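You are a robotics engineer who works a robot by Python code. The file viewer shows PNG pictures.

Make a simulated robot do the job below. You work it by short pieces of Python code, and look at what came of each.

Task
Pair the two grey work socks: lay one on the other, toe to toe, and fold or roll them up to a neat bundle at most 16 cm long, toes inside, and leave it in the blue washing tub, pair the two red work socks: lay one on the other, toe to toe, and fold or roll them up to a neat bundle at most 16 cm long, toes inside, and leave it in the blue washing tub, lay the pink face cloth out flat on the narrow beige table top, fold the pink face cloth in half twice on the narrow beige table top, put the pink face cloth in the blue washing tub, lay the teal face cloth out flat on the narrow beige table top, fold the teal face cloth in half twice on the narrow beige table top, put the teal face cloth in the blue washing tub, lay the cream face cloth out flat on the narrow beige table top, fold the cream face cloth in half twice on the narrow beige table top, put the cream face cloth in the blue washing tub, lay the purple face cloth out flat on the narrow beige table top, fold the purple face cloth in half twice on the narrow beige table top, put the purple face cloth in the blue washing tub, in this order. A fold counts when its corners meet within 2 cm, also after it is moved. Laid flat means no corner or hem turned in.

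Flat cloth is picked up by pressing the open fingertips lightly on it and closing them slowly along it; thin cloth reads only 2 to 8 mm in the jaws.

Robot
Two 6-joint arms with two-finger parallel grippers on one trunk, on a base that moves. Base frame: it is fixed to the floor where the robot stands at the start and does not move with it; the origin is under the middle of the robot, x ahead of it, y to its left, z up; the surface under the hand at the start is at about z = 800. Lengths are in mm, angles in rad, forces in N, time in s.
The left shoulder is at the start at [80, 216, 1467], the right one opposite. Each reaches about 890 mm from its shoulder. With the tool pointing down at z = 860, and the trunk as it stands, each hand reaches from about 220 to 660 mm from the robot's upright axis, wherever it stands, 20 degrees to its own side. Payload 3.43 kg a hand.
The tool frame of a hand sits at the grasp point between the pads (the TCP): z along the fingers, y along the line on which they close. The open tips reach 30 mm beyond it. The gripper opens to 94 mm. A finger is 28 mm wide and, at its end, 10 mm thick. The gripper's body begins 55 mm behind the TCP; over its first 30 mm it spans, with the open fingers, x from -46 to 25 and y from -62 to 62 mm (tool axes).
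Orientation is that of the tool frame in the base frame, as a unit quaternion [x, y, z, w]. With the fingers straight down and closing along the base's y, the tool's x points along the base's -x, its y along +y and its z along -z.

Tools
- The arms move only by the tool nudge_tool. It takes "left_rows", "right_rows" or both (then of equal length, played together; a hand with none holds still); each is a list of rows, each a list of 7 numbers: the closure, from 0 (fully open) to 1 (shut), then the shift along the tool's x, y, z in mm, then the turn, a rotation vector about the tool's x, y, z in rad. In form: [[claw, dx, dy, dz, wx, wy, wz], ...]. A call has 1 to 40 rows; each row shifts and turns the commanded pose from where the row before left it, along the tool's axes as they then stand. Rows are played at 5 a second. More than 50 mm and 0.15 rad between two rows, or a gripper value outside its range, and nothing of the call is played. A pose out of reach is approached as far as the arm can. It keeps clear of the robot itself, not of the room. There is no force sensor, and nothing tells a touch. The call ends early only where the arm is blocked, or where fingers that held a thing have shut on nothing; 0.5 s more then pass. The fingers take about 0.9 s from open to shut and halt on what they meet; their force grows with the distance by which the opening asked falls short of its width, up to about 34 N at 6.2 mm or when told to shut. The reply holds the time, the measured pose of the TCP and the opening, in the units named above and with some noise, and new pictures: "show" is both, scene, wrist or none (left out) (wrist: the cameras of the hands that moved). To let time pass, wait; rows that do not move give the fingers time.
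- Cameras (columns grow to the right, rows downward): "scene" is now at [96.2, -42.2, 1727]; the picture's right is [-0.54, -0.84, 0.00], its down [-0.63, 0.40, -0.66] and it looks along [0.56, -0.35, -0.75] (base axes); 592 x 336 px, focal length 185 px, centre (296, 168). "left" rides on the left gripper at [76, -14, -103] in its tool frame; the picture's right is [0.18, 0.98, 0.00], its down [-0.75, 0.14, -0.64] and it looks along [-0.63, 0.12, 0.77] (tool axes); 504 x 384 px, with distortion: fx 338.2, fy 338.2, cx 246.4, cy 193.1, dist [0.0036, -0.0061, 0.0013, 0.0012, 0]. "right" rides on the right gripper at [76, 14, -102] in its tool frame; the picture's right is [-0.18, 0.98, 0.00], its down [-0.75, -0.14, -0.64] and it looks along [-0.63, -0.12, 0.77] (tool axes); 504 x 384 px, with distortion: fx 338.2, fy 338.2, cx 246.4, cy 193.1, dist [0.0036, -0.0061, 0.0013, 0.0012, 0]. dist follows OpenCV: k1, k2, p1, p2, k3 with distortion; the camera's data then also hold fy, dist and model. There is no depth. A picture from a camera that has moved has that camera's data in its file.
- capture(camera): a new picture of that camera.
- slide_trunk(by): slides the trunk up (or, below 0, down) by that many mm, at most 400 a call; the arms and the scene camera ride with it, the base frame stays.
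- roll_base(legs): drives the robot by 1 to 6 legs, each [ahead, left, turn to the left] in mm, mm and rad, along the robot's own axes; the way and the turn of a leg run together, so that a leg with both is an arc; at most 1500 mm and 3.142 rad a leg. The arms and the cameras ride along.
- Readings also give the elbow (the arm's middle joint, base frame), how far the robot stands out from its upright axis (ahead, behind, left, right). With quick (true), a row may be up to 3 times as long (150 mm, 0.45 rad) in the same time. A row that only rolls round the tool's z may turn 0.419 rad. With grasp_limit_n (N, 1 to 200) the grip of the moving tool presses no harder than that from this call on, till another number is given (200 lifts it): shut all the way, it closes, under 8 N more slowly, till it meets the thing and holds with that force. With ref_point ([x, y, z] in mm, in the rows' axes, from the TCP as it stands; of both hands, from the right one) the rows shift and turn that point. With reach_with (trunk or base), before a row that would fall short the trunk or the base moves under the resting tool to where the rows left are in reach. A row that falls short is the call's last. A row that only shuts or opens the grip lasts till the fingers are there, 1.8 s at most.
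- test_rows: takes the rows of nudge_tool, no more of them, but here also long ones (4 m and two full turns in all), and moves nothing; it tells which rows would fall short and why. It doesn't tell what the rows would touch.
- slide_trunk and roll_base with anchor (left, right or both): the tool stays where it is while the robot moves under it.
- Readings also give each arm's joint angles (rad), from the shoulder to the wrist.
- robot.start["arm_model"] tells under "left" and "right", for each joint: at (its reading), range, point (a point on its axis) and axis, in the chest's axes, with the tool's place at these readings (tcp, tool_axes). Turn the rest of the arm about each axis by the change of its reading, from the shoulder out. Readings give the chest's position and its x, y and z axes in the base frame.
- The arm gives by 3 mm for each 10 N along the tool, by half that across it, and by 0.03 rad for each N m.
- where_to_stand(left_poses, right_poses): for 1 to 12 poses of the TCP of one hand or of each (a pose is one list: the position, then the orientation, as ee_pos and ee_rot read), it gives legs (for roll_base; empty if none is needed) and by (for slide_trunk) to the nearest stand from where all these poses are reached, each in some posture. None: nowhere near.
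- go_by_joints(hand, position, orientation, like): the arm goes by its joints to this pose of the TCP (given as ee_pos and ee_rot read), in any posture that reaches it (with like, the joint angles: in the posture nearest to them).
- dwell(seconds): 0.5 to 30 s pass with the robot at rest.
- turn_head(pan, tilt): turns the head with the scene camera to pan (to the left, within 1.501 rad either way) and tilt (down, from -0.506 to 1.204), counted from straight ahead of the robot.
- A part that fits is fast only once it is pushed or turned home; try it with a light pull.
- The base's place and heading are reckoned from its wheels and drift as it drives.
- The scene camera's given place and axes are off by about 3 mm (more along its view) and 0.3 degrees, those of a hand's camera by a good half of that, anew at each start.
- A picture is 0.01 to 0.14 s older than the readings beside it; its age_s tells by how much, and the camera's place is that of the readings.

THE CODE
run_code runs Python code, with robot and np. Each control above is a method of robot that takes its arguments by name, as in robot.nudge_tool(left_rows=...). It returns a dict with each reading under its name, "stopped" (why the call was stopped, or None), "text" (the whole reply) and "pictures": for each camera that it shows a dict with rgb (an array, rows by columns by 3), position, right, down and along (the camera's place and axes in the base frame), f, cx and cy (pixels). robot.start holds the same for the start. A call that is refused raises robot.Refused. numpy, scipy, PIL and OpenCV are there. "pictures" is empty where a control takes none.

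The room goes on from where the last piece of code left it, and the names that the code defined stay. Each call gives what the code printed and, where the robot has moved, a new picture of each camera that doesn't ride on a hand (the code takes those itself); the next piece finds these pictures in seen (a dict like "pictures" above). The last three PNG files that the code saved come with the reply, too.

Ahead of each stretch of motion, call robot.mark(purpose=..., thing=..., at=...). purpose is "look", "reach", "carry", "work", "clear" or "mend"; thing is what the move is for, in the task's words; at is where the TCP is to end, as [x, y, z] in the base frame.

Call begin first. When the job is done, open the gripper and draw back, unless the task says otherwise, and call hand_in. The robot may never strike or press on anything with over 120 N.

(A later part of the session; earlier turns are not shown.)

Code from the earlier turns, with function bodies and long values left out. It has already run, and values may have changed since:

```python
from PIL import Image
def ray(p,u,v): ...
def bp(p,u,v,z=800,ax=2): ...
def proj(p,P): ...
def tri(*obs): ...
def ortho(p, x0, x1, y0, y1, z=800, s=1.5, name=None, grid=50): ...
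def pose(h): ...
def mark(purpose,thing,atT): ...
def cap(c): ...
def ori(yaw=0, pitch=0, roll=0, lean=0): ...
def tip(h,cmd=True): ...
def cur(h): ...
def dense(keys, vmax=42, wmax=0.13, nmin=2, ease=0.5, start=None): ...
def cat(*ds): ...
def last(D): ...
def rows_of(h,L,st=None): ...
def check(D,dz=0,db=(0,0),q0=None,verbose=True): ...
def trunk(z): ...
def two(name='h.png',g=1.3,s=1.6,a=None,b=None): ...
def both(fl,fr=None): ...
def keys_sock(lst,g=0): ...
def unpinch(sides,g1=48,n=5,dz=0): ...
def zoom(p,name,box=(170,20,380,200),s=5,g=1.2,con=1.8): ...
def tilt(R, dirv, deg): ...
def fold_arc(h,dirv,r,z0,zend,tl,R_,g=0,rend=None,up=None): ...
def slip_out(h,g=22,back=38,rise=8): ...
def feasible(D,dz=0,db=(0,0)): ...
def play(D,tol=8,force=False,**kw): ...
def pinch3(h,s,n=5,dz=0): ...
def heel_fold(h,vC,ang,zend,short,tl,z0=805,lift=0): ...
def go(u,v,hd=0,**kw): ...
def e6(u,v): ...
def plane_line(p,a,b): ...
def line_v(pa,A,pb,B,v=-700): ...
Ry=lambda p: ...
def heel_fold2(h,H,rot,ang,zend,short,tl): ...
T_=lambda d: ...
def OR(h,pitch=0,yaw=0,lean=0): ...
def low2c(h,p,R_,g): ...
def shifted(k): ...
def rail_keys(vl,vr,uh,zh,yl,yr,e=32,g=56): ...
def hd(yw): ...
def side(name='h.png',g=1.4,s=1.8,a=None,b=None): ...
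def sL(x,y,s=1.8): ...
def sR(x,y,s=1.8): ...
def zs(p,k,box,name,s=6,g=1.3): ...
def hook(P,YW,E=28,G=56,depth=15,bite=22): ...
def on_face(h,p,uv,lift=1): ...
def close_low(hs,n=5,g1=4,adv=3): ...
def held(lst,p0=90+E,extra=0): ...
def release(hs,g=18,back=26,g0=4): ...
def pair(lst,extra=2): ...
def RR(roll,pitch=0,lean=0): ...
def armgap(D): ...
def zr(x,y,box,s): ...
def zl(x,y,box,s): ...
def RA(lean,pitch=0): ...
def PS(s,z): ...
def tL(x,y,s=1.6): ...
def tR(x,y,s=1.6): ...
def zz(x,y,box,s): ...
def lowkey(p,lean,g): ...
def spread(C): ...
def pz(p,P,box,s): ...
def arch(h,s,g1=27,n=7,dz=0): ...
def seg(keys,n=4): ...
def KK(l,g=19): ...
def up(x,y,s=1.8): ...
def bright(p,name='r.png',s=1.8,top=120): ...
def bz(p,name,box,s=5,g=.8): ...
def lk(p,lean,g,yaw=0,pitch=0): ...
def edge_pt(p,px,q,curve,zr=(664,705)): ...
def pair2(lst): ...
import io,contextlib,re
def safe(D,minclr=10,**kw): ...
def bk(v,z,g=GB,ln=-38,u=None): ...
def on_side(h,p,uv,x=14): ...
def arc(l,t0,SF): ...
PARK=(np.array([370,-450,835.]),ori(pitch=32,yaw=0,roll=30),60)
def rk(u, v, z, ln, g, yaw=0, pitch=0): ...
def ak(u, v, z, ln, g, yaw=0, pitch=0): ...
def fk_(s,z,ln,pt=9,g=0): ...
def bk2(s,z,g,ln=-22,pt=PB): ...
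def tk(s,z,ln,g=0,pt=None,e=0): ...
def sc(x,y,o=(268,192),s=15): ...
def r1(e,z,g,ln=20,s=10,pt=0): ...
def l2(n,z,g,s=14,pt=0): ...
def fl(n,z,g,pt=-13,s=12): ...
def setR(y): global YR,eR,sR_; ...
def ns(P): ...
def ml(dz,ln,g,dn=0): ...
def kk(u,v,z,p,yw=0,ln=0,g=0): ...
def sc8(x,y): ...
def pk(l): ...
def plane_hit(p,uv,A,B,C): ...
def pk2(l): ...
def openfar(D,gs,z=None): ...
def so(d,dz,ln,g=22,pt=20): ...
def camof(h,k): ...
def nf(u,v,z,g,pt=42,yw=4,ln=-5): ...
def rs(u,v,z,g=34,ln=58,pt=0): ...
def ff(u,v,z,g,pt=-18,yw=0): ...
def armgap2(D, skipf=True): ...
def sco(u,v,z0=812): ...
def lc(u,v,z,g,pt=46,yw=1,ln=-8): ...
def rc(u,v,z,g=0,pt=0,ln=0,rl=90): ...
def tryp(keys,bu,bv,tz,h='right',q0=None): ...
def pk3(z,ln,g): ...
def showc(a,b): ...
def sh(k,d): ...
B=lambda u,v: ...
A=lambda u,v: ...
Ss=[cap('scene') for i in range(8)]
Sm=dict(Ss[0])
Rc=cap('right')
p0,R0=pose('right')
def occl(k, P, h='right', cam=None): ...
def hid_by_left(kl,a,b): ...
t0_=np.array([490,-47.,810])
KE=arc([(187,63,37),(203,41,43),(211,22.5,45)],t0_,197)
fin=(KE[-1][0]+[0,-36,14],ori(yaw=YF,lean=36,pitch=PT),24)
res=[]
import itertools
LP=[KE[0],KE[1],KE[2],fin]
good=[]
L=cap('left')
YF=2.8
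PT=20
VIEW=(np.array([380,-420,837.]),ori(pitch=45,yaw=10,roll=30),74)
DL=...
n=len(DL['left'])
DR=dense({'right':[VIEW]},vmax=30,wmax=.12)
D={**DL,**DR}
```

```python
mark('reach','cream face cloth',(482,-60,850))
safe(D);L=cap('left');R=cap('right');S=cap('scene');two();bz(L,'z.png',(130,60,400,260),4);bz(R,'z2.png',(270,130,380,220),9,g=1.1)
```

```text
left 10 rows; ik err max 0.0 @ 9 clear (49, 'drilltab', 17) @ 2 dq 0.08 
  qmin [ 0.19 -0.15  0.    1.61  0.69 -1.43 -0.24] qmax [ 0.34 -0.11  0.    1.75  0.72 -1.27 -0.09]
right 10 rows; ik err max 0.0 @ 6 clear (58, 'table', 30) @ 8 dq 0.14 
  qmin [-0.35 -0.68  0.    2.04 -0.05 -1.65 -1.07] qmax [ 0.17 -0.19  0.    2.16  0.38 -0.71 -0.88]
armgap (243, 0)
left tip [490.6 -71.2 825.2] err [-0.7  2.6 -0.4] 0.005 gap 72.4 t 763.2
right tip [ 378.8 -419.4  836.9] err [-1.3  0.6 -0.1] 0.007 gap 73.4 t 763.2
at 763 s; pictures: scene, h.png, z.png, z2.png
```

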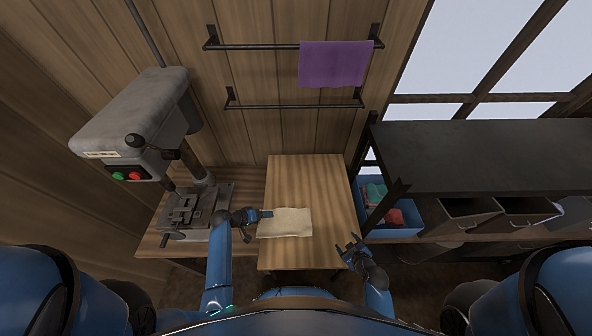

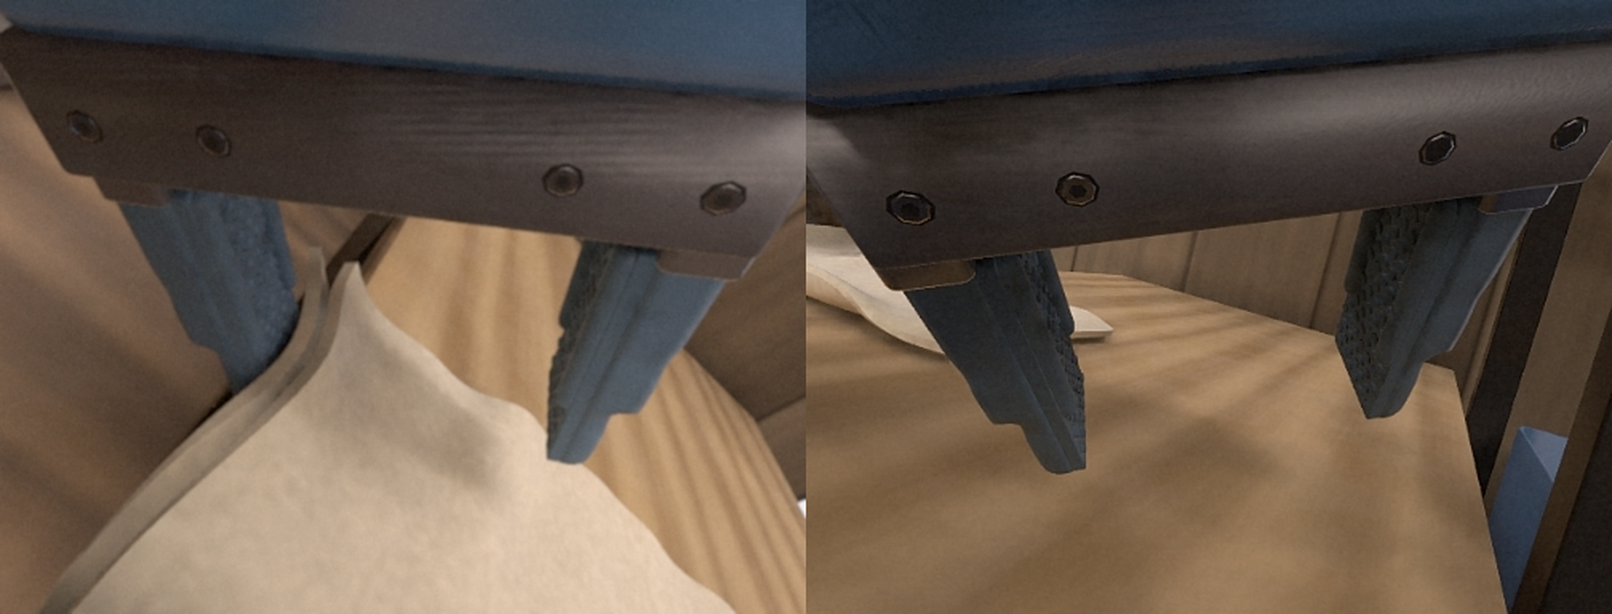

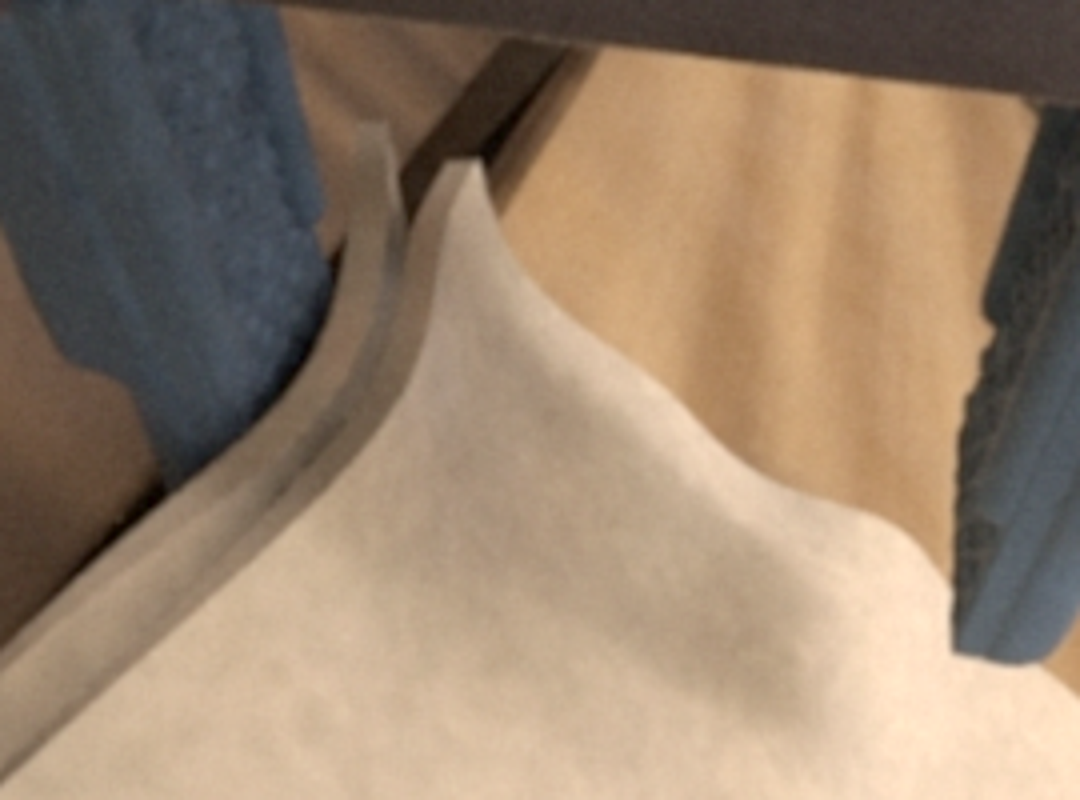

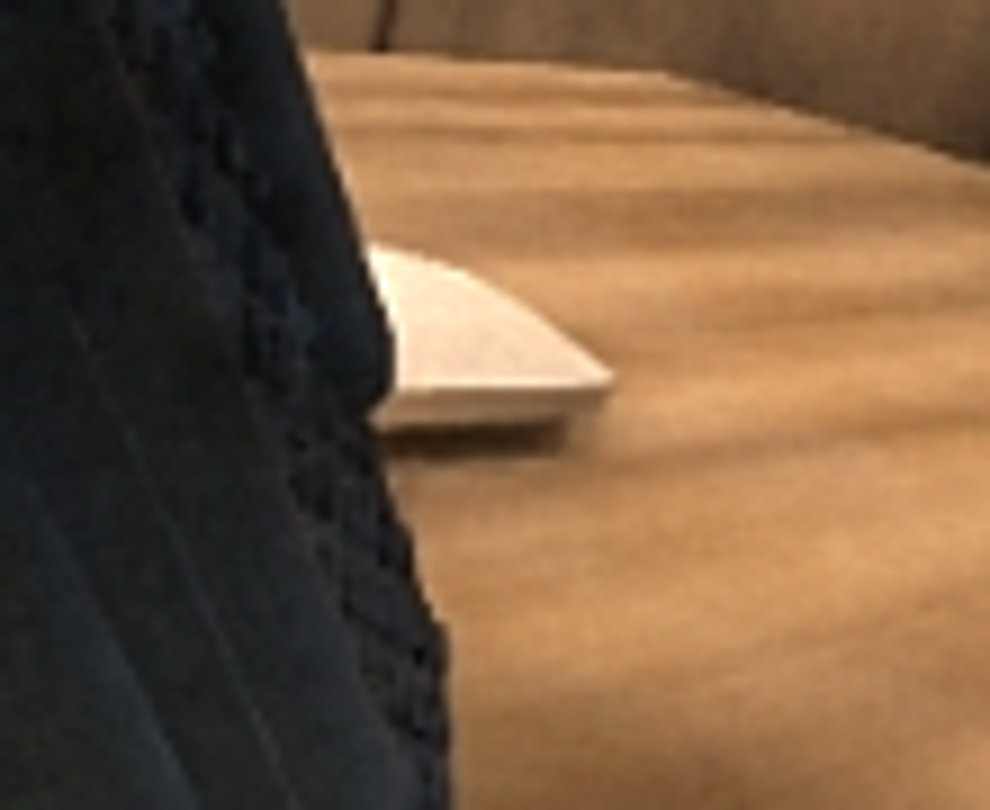

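```python
box=(130,60,400,260)
print('edge on near side',on_side('left',L,zz(170,490,box,4)),'far side',on_side('left',L,zz(333,262,box,4),-14))
for u in(526,532,538): print(u,'L4',bp(L,*zz(372,122,box,4),u,0).round(1),'L3',bp(L,*zz(465,160,box,4),u+8,0).round(1))
b2=(270,130,380,220)
print('L2',[bp(R,*zz(612,376,b2,9),z).round(1) for z in(806,808,810)],'L1 bottom',[bp(R,*zz(563,448,b2,9),z).round(1) for z in(800,801)])
Ss=[cap('scene') for i in range(6)];Sm=dict(Ss[0]);Sm['rgb']=np.mean([s['rgb'] for s in Ss],0).round().astype(np.uint8)
ortho(Sm,380,580,-320,10,808,3,'o.png')
```

```text
edge on near side [ 14.   42.9 -11.8] far side [-14.   33.7 -17.5]
526 L4 [526.  -23.6 820.3] L3 [534.  -36.2 820.9]
532 L4 [532.  -23.5 816.7] L3 [540.  -36.5 817.5]
538 L4 [538.  -23.4 813.1] L3 [546.  -36.8 814.1]
L2 [array([ 545.8, -277. ,  806. ]), array([ 537.5, -282.2,  808. ]), array([ 529.1, -287.5,  810. ])] L1 bottom [array([ 530.1, -282.6,  800. ]), array([ 526.5, -285. ,  801. ])]
at 763 s; pictures: o.png
```

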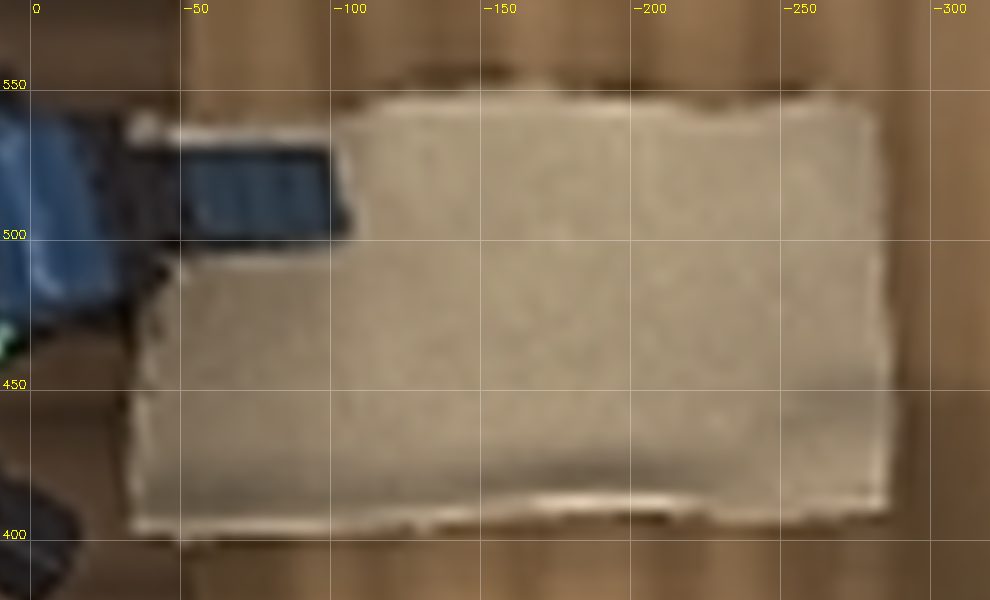

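```python
Ls=[];G1=72
for i in range(1,8):
    f=min(i,6)/6;g_=G1+(6.5-G1)*f;k=bk(-45.5-2.5*f,803.5+3.5*f,g_);Ls.append((k[0],k[1],g_ if i<6 else 0))
play({'left':Ls});L=cap('left');R=cap('right');S=cap('scene');two();bz(L,'z.png',(130,60,400,260),4);ortho(S,380,580,-320,10,808,3,'o.png')
```

```text
left tip [490.4 -48.6 810.9] err [0.3 2.1 1.8] 0.01 gap 5.4 t 764.7
at 765 s; pictures: scene, h.png, z.png, o.png
```

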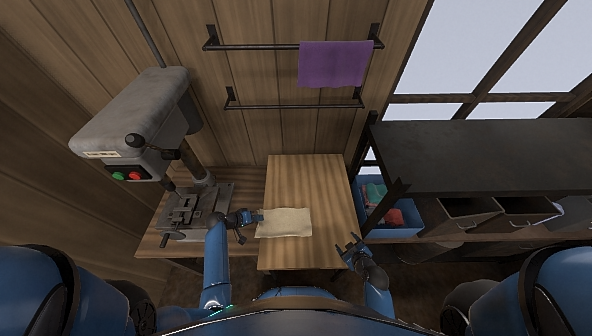

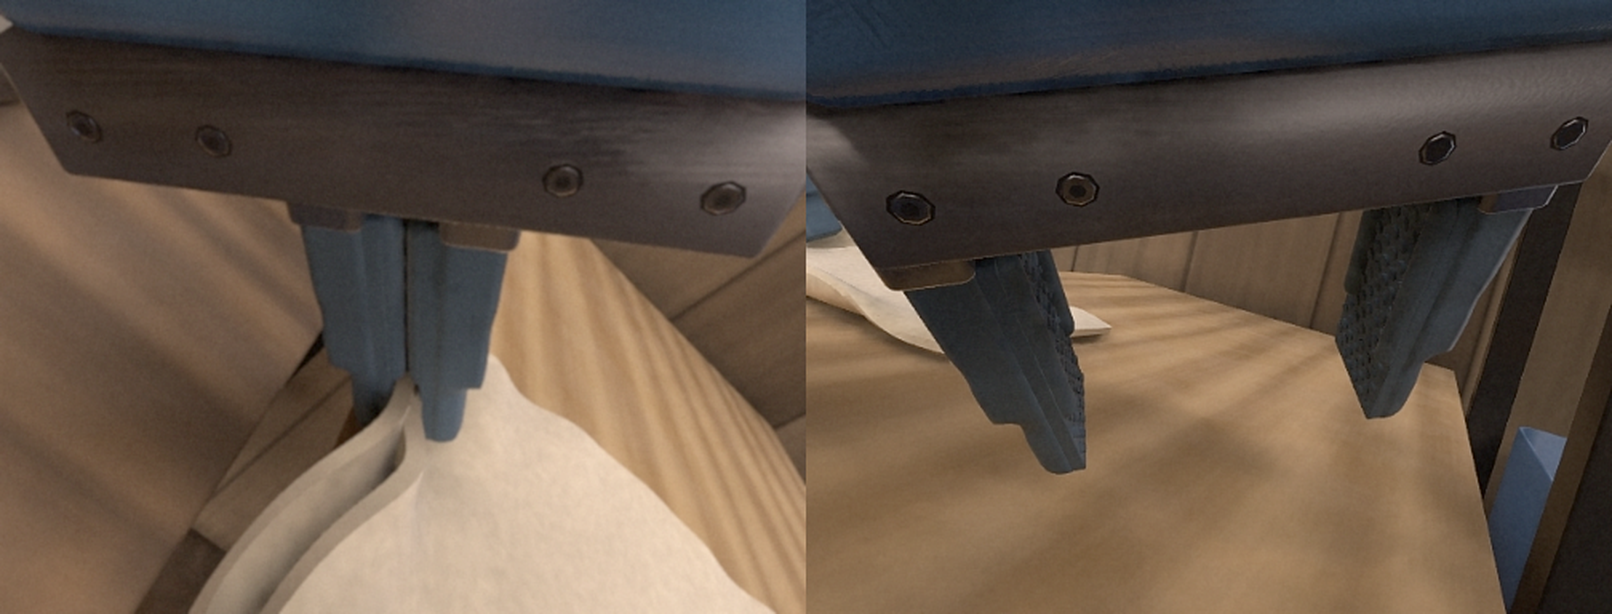

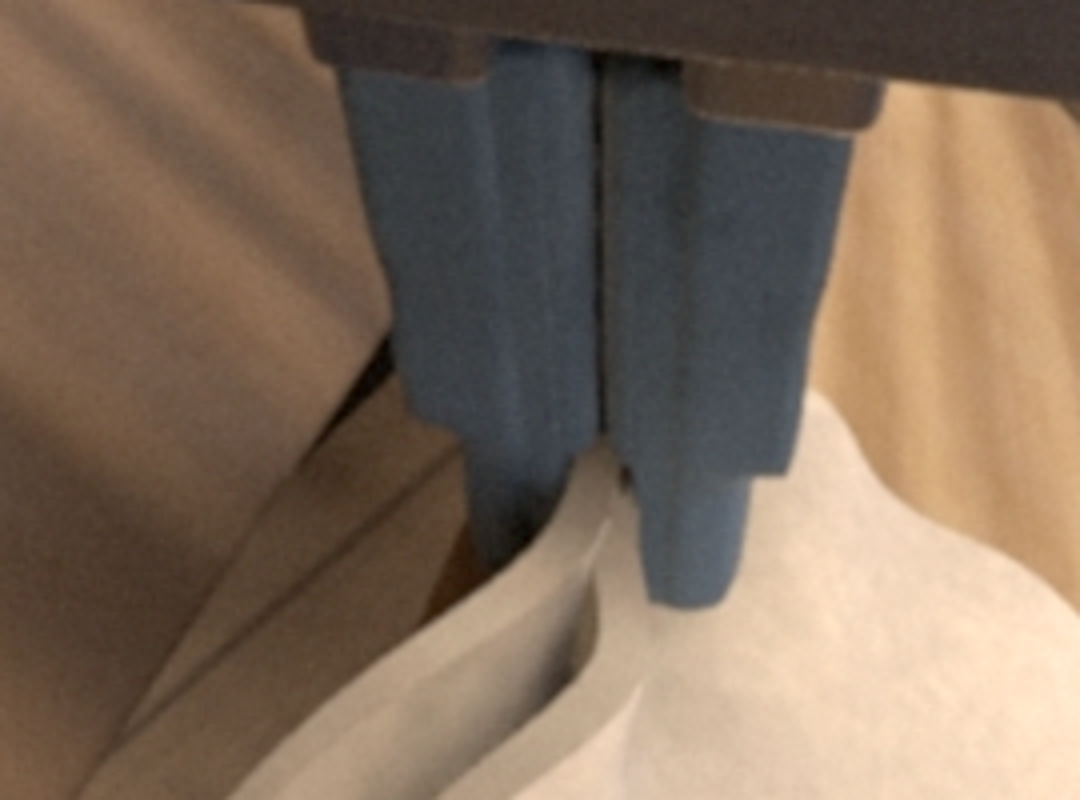

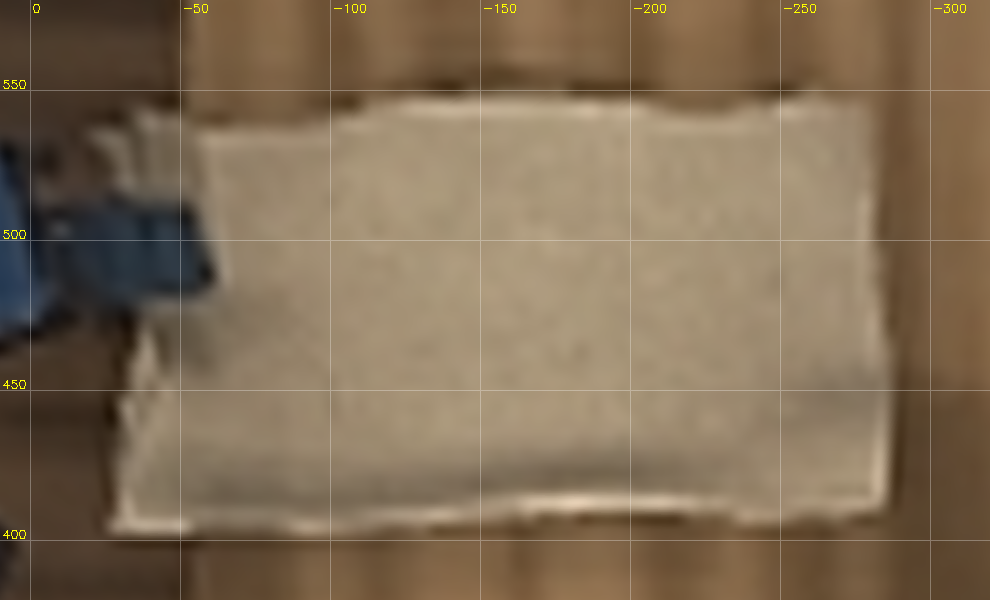

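```python
print('bottom',on_side('left',L,zz(595,452,box,4)),'top',on_side('left',L,zz(627,497,box,4)),'tipcorner',on_side('left',L,zz(650,600,box,4)))
Ss=[cap('scene') for i in range(6)];Sm=dict(Ss[0]);Sm['rgb']=np.mean([s['rgb'] for s in Ss],0).round().astype(np.uint8)
Image.fromarray(np.hstack([ortho(Sm,490,570,-80,0,820,8,grid=10),ortho(Sm,490,570,-300,-220,805,8,grid=10)])).save('o.png')
print('L2',[bp(R,*tR(1110,328),z).round(1) for z in(806,807,808)]);bz(R,'z2.png',b2,9,g=1.1)
print(pose('left')[0]+30*pose('left')[1][:,2],tip('left'))
```

```text
bottom [ 14.   -1.8 -32.7] top [ 14.   -4.7 -26. ] tipcorner [14.  -7.3 -6.3]
L2 [array([ 545.9, -274.2,  806. ]), array([ 541.7, -276.9,  807. ]), array([ 537.5, -279.6,  808. ])]
[490.39630276 -48.63538769 810.94164596] [490.12510597 -50.55797743 809.00089979]
at 765 s; pictures: o.png, z2.png
```

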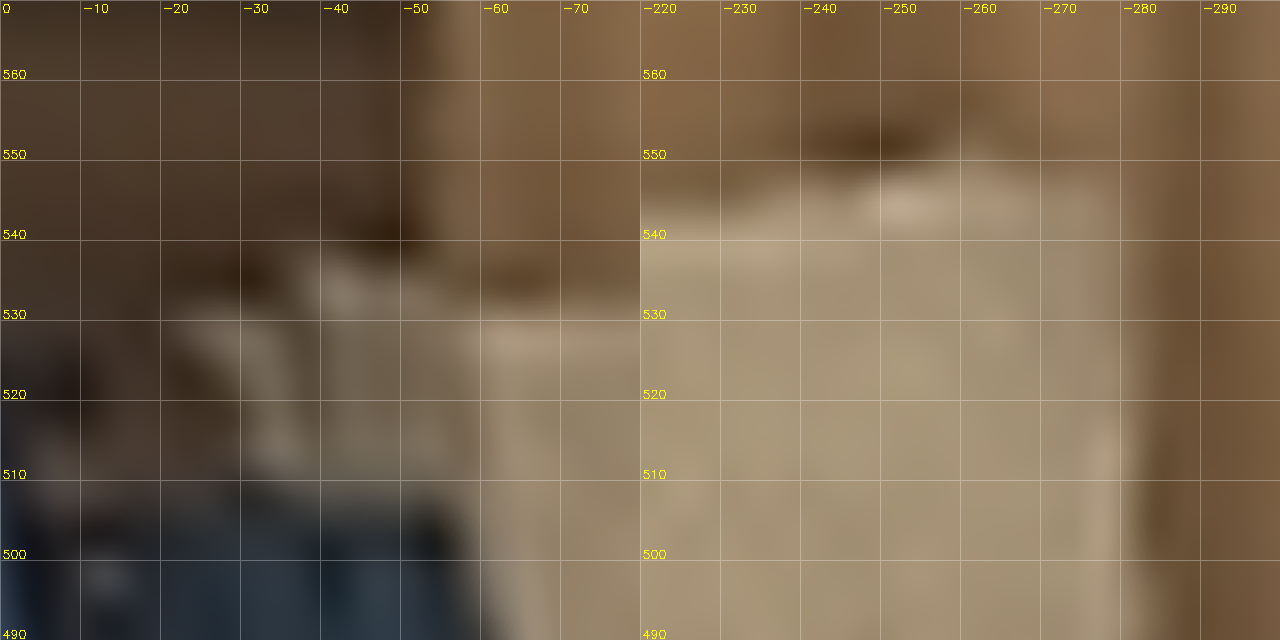

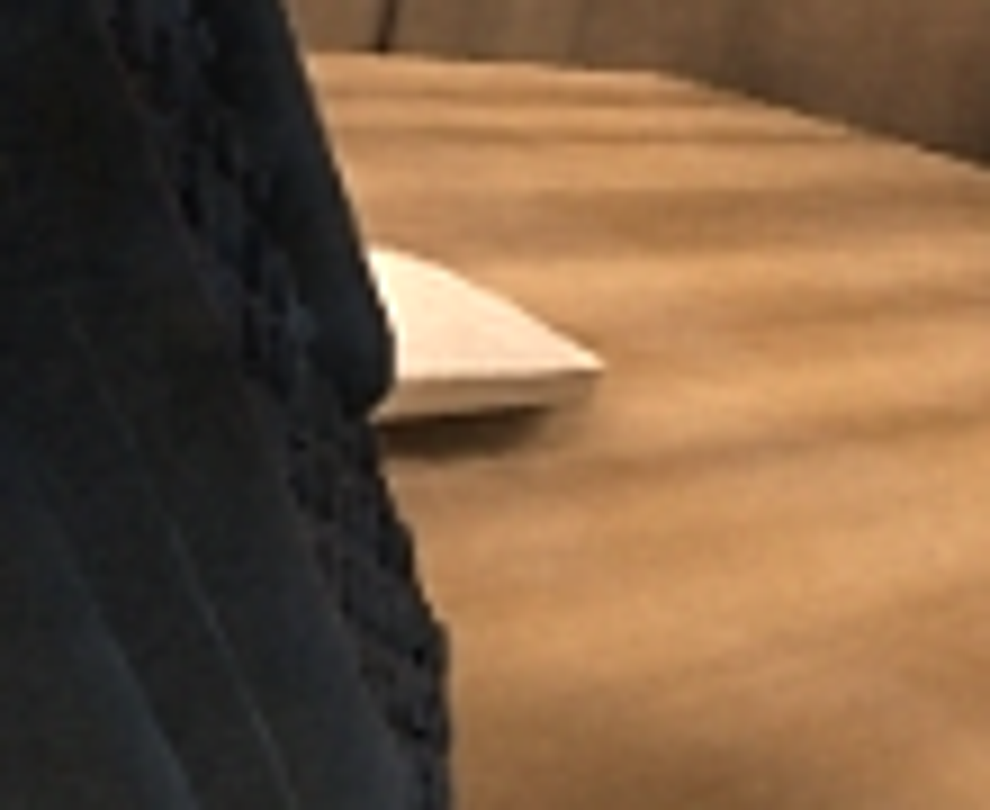

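```python
t0=tip('left');SF=192.5;YF=3.1
D=dense({'left':arc([(8,26,-28),(30,47,-12),(60,70,-3),(92,89,4),(124,92,13),(158,81,26),(187,58,37),(203,40,43)],t0,SF)},vmax=24,wmax=.11)
mark('work','cream face cloth',(492,-263,843))
safe(D);L=cap('left');R=cap('right');S=cap('scene');two();ortho(S,380,580,-320,-60,812,4,'o.png');bz(R,'z2.png',(250,110,420,260),6,g=1.0)
```

```text
left 15 rows; ik err max 0.0 @ 12 clear (48, 'table', 26) @ 14 dq 0.23 
  qmin [-0.88 -0.16  0.    0.96 -0.73 -1.83 -0.14] qmax [ 0.23  0.47  0.    1.97  0.65 -1.34  0.77]
armgap (50, 14)
left tip [ 499.7 -232.6  839.1] err [-0.6  3.  -0.9] 0.008 gap 5.0 t 768.3
at 768 s; pictures: scene, h.png, o.png, z2.png
```

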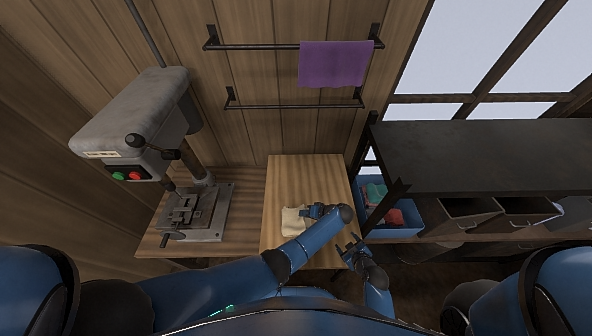

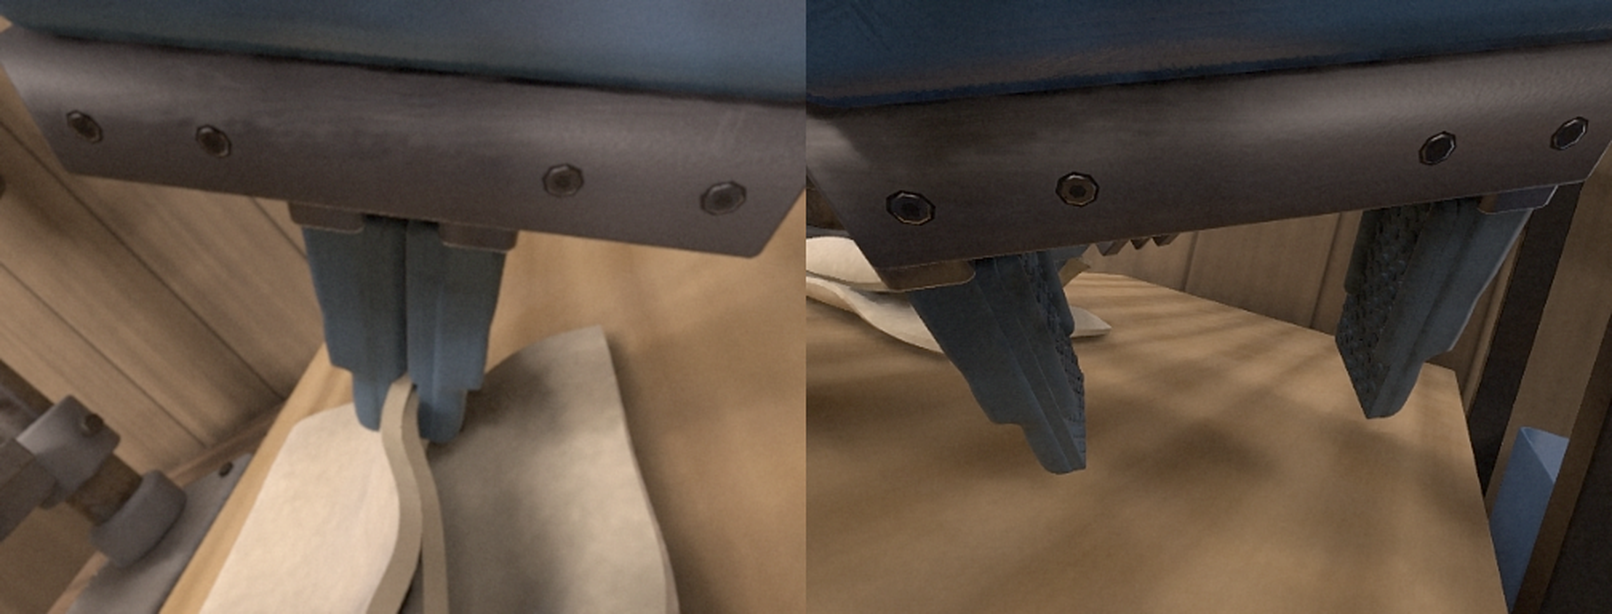

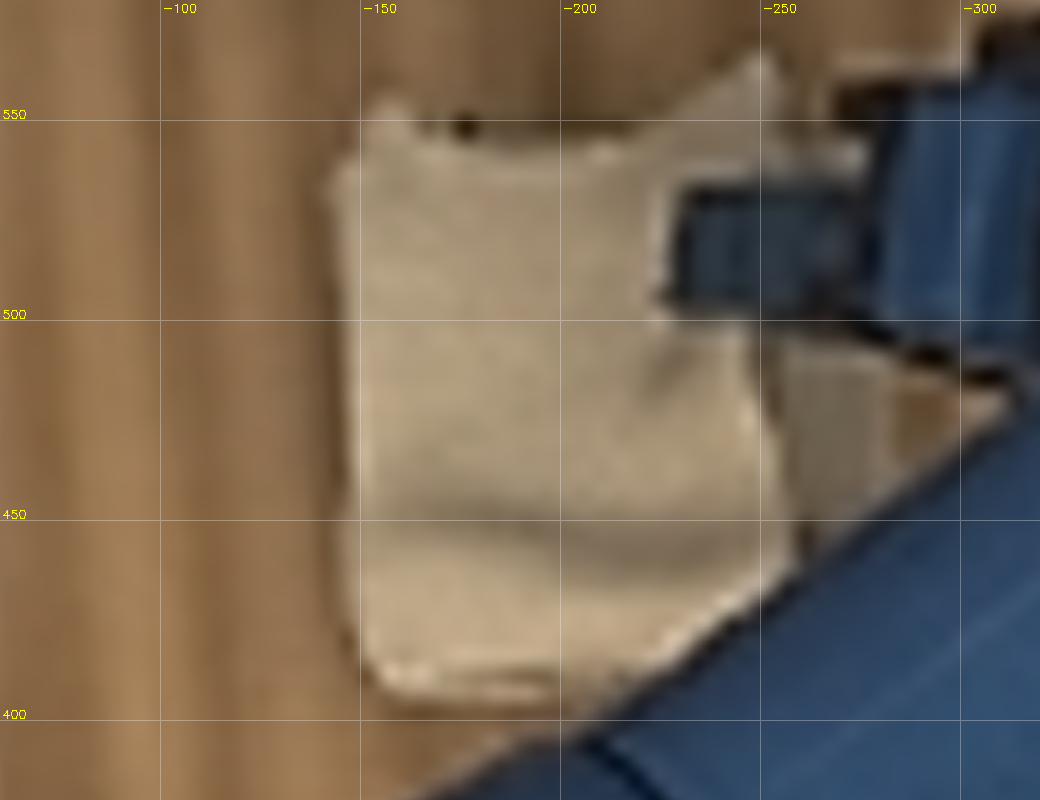

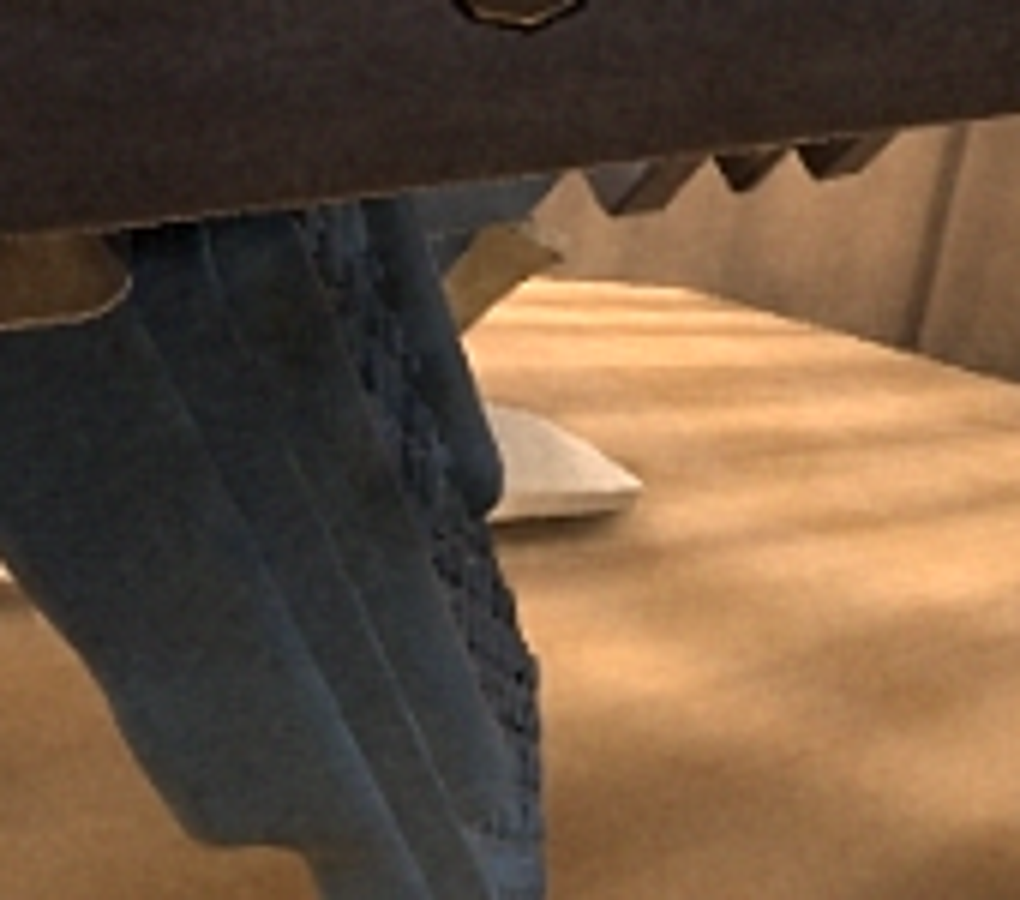

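```python
b3=(250,110,420,260)
Ss=[cap('scene') for i in range(8)];Sm=dict(Ss[0]);Sm['rgb']=np.mean([s['rgb'] for s in Ss],0).round().astype(np.uint8)
ortho(Sm,500,590,-300,-200,812,10,'o.png',grid=10)
Rs=[cap('right') for i in range(6)];Rm=dict(Rs[0]);Rm['rgb']=np.mean([s['rgb'] for s in Rs],0).round().astype(np.uint8)
b4=(305,195,365,240);bz(Rm,'z2.png',b4,18,g=.8)
uvS=proj(Sm,(568,-251,812))[0]
for q in((562,258),(515,228)): print(tri((R,*zz(*q,b3,6)),(Sm,*uvS)))
print('L2',tri((L,*tL(602,326)),(R,*zz(641,486,b3,6))),bp(L,*tL(602,326),807).round(1))
```

```text
(array([ 550.3371453 , -247.8006342 ,  842.20946611]), [array([-2.3,  0.2]), array([-0.4,  0.4])])
(array([ 544.7798692 , -244.83461544,  847.28263776]), [array([-5.8,  0.7]), array([-0.9,  0.9])])
L2 (array([ 544.50319473, -275.81019002,  806.7796118 ]), [array([ 0. , -0.2]), array([-0.1,  0. ])]) [ 544.3 -275.9  807. ]
at 768 s; pictures: o.png, z2.png
```

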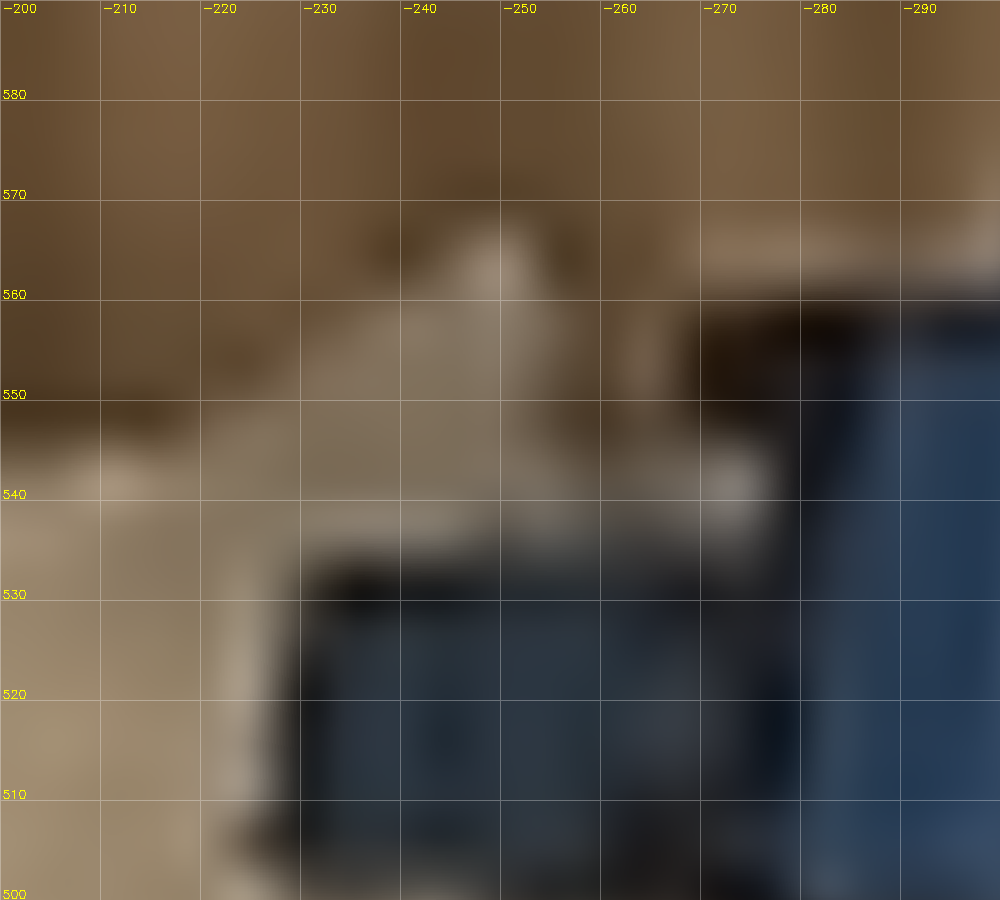

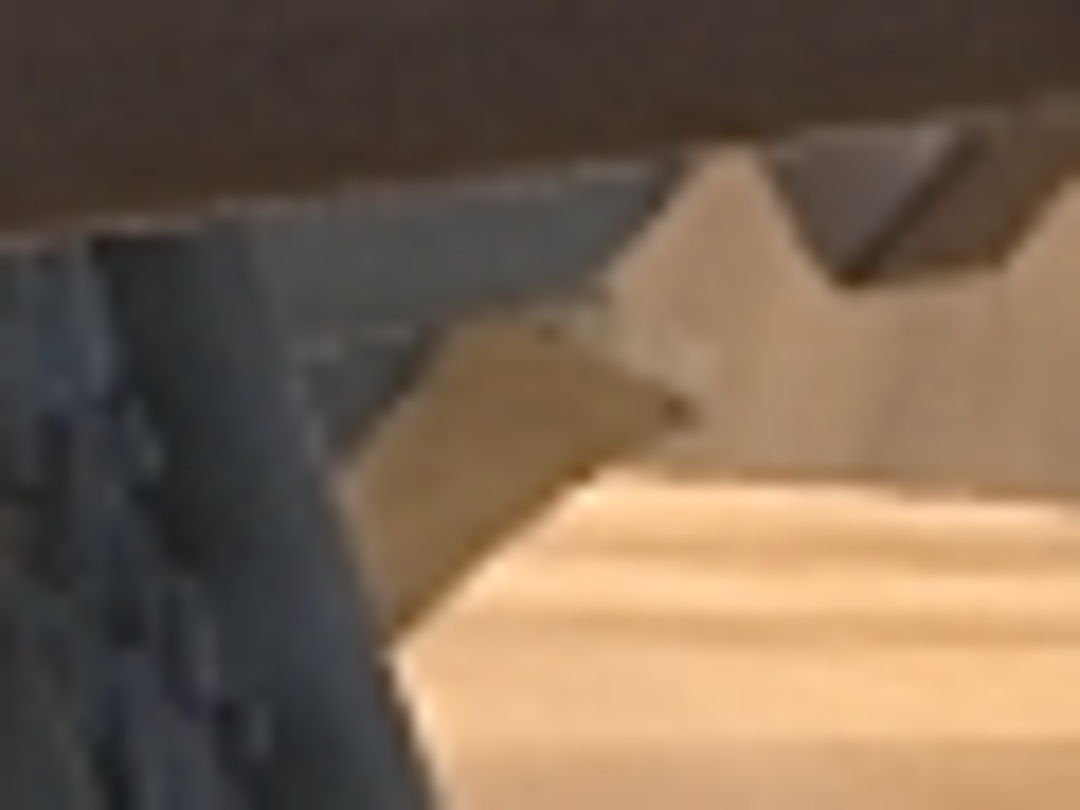

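```python
SF=193.5
D=dense({'left':arc([(208,30,44.5),(211,22.5,45)],t0,SF)},vmax=14)
safe(D);La=cap('left');Ra=cap('right');Sa=cap('scene')
t,R_,_=cur('left');yu=R_[:,1]*np.sign(R_[2,1]);g=22;t1=t+yu*(g-5.5)/2;b=np.array([np.sin(np.radians(YF)),-1,0])
O=lambda ln:ori(yaw=YF,lean=ln,pitch=PT)
D={'left':[(t+yu*(g-5.5)/4,R_,g*.7),(t1,R_,g),(t1+b*4+[0,0,.5],R_,g),(t1+b*15+[0,0,2.5],O(43),g),(t1+b*27+[0,0,7],O(39),g),(t1+b*37+[0,0,18],O(34),g)]}
OBL=(np.array([440,-60,915.]),ori(yaw=-40,pitch=32),70)
D=cat(D,dense({'left':[((498,-262,885),ori(lean=26,pitch=20),26),((470,-160,918),ori(lean=8,pitch=25,yaw=-15),45),OBL]},start=last(D),vmax=38))
mark('clear','cream face cloth',(430,-50,940))
safe(D);L=cap('left');R=cap('right');S=cap('scene');two();Image.fromarray(np.hstack([ortho(x,380,590,-320,-110,815,3.4) for x in(Sa,S)])).save('o.png');bz(R,'z2.png',(250,110,420,260),6,g=1.0)
```

```text
left 3 rows; ik err max 0.0 @ 0 clear (27, 'table', 26) @ 2 dq 0.07 
  qmin [-0.9   0.5   0.    0.74 -0.74 -1.77  0.8 ] qmax [-0.89  0.55  0.    0.88 -0.73 -1.72  0.86]
armgap (32, 2)
left tip [ 499.9 -242.2  821.6] err [-0.8  1.7 -0.8] 0.007 gap 5.0 t 770.0
left 16 rows; ik err max 0.0 @ 0 clear (30, 'table', 26) @ 0 dq 0.27 
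  qmin [-0.9  -0.3   0.    0.78 -0.74 -1.82 -0.71] qmax [ 0.08  0.54  0.    2.25  0.38 -1.48  0.84]
armgap (35, 0)
left tip [440.3 -57.8 914.3] err [ 0.3  2.3 -0.7] 0.006 gap 70.2 t 773.6
at 774 s; pictures: scene, h.png, o.png, z2.png
```

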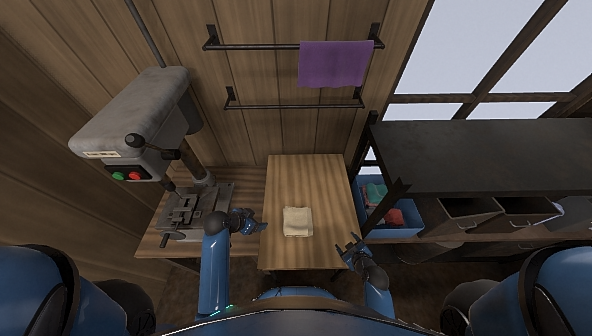

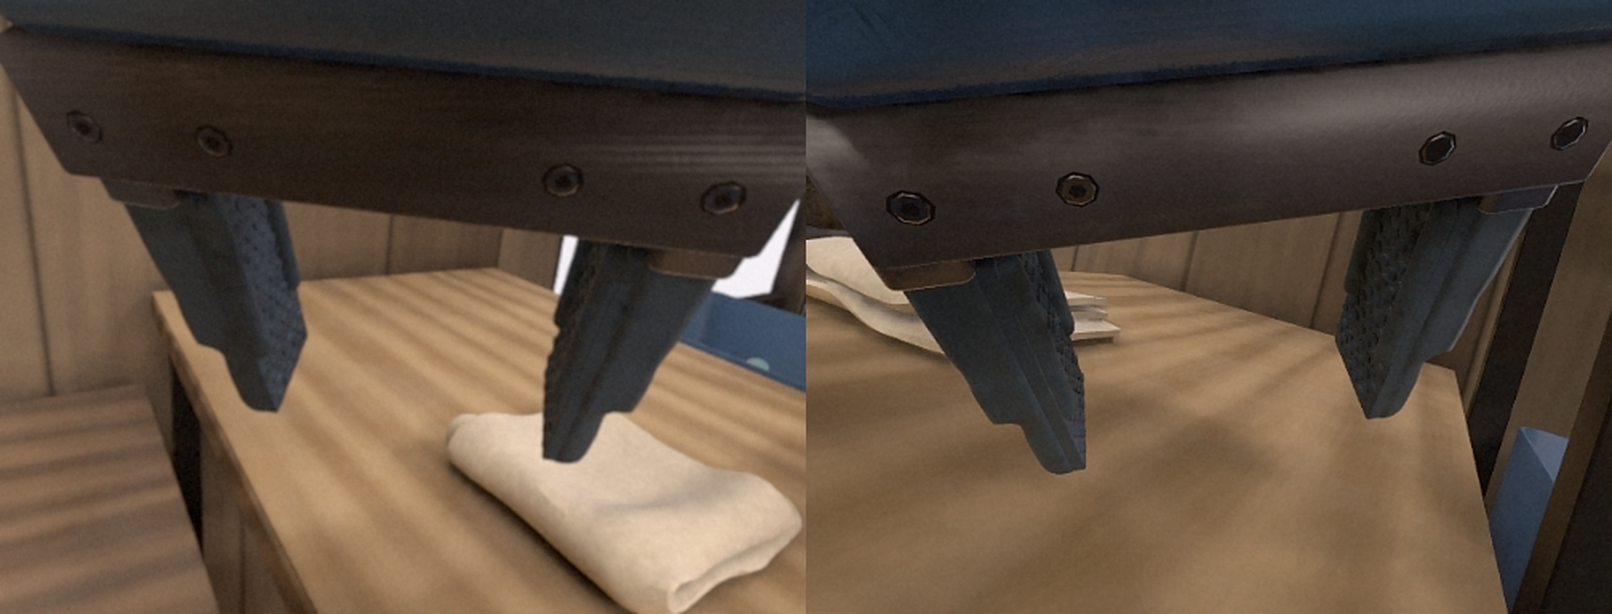

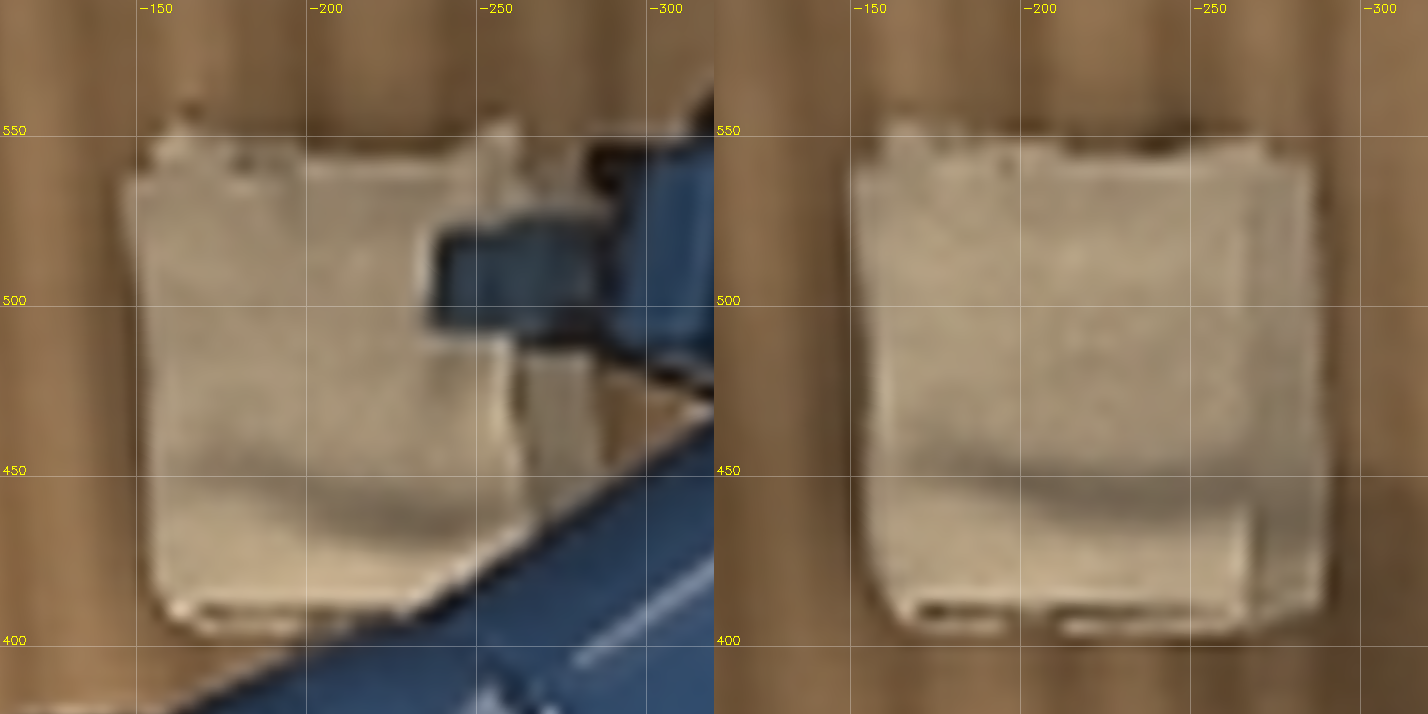

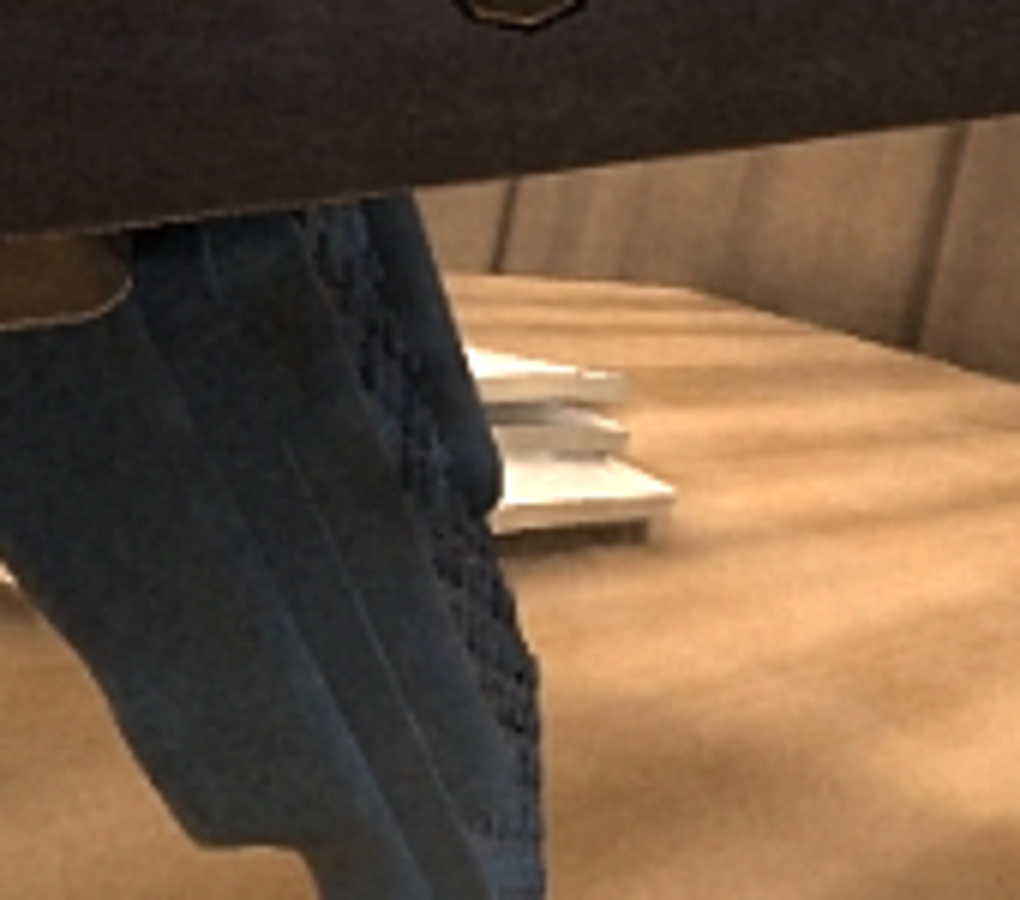

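```python
Rs=[cap('right') for i in range(6)];Rm=dict(Rs[0]);Rm['rgb']=np.mean([s['rgb'] for s in Rs],0).round().astype(np.uint8);Rv=Rm
b4=(295,155,345,210);bz(Rm,'z2.png',b4,18,g=1.3)
for k in [(np.array([470,-330,850.]),ori(yaw=25,pitch=28),92),(np.array([478,-325,868.]),ori(yaw=25,pitch=28),92),(np.array([490,-320,845.]),ori(yaw=30,pitch=25,roll=15),92),(np.array([480,-320,850.]),ori(yaw=15,pitch=30,roll=20),92),(np.array([490,-310,850.]),ori(yaw=10,pitch=25,roll=20),92)]:
    print([occl(k,P)[0] for P in((544,-282,806),(550,-265,802),(547,-268,820))],(k[0]-30*k[1][:,2]+k[1]@[76,14,-102]).round());check(dense({'right':[k]}))
```

```text
['ok', 'ok', 'ok'] [ 347. -372.  931.]
right 5 rows; ik err max 0.0 @ 4 clear (65, 'table', 30) @ 0 dq 0.28 
  qmin [-0.2  -0.64  0.    2.02  0.1  -1.3  -0.86] qmax [ 0.07 -0.24  0.    2.12  0.26 -0.77 -0.24]
['ok', 'ok', 'ok'] [ 355. -367.  949.]
right 5 rows; ik err max 0.0 @ 4 clear (67, 'table', 30) @ 0 dq 0.28 
  qmin [-0.21 -0.63  0.    2.05  0.09 -1.36 -0.85] qmax [ 0.07 -0.21  0.    2.14  0.25 -0.78 -0.22]
['ok', 'ok', 'ok'] [ 384. -388.  932.]
right 5 rows; ik err max 0.0 @ 4 clear (64, 'table', 30) @ 0 dq 0.18 
  qmin [-0.2  -0.62  0.    1.93  0.13 -1.37 -0.91] qmax [ 0.08 -0.14  0.    2.11  0.27 -0.79 -0.59]
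['ok', 'ok', 'ok'] [ 356. -367.  926.]
right 5 rows; ik err max 0.0 @ 4 clear (63, 'table', 30) @ 0 dq 0.27 
  qmin [-0.3  -0.64  0.    2.   -0.02 -1.24 -0.86] qmax [ 0.05 -0.23  0.    2.11  0.24 -0.75 -0.32]
['ok', 'ok', 'ok'] [ 369. -344.  937.]
right 5 rows; ik err max 0.0 @ 4 clear (64, 'table', 30) @ 0 dq 0.32 
  qmin [-0.35 -0.63  0.    1.95 -0.07 -1.37 -0.8 ] qmax [ 0.03 -0.14  0.    2.12  0.2  -0.76 -0.18]
at 774 s; pictures: z2.png
```

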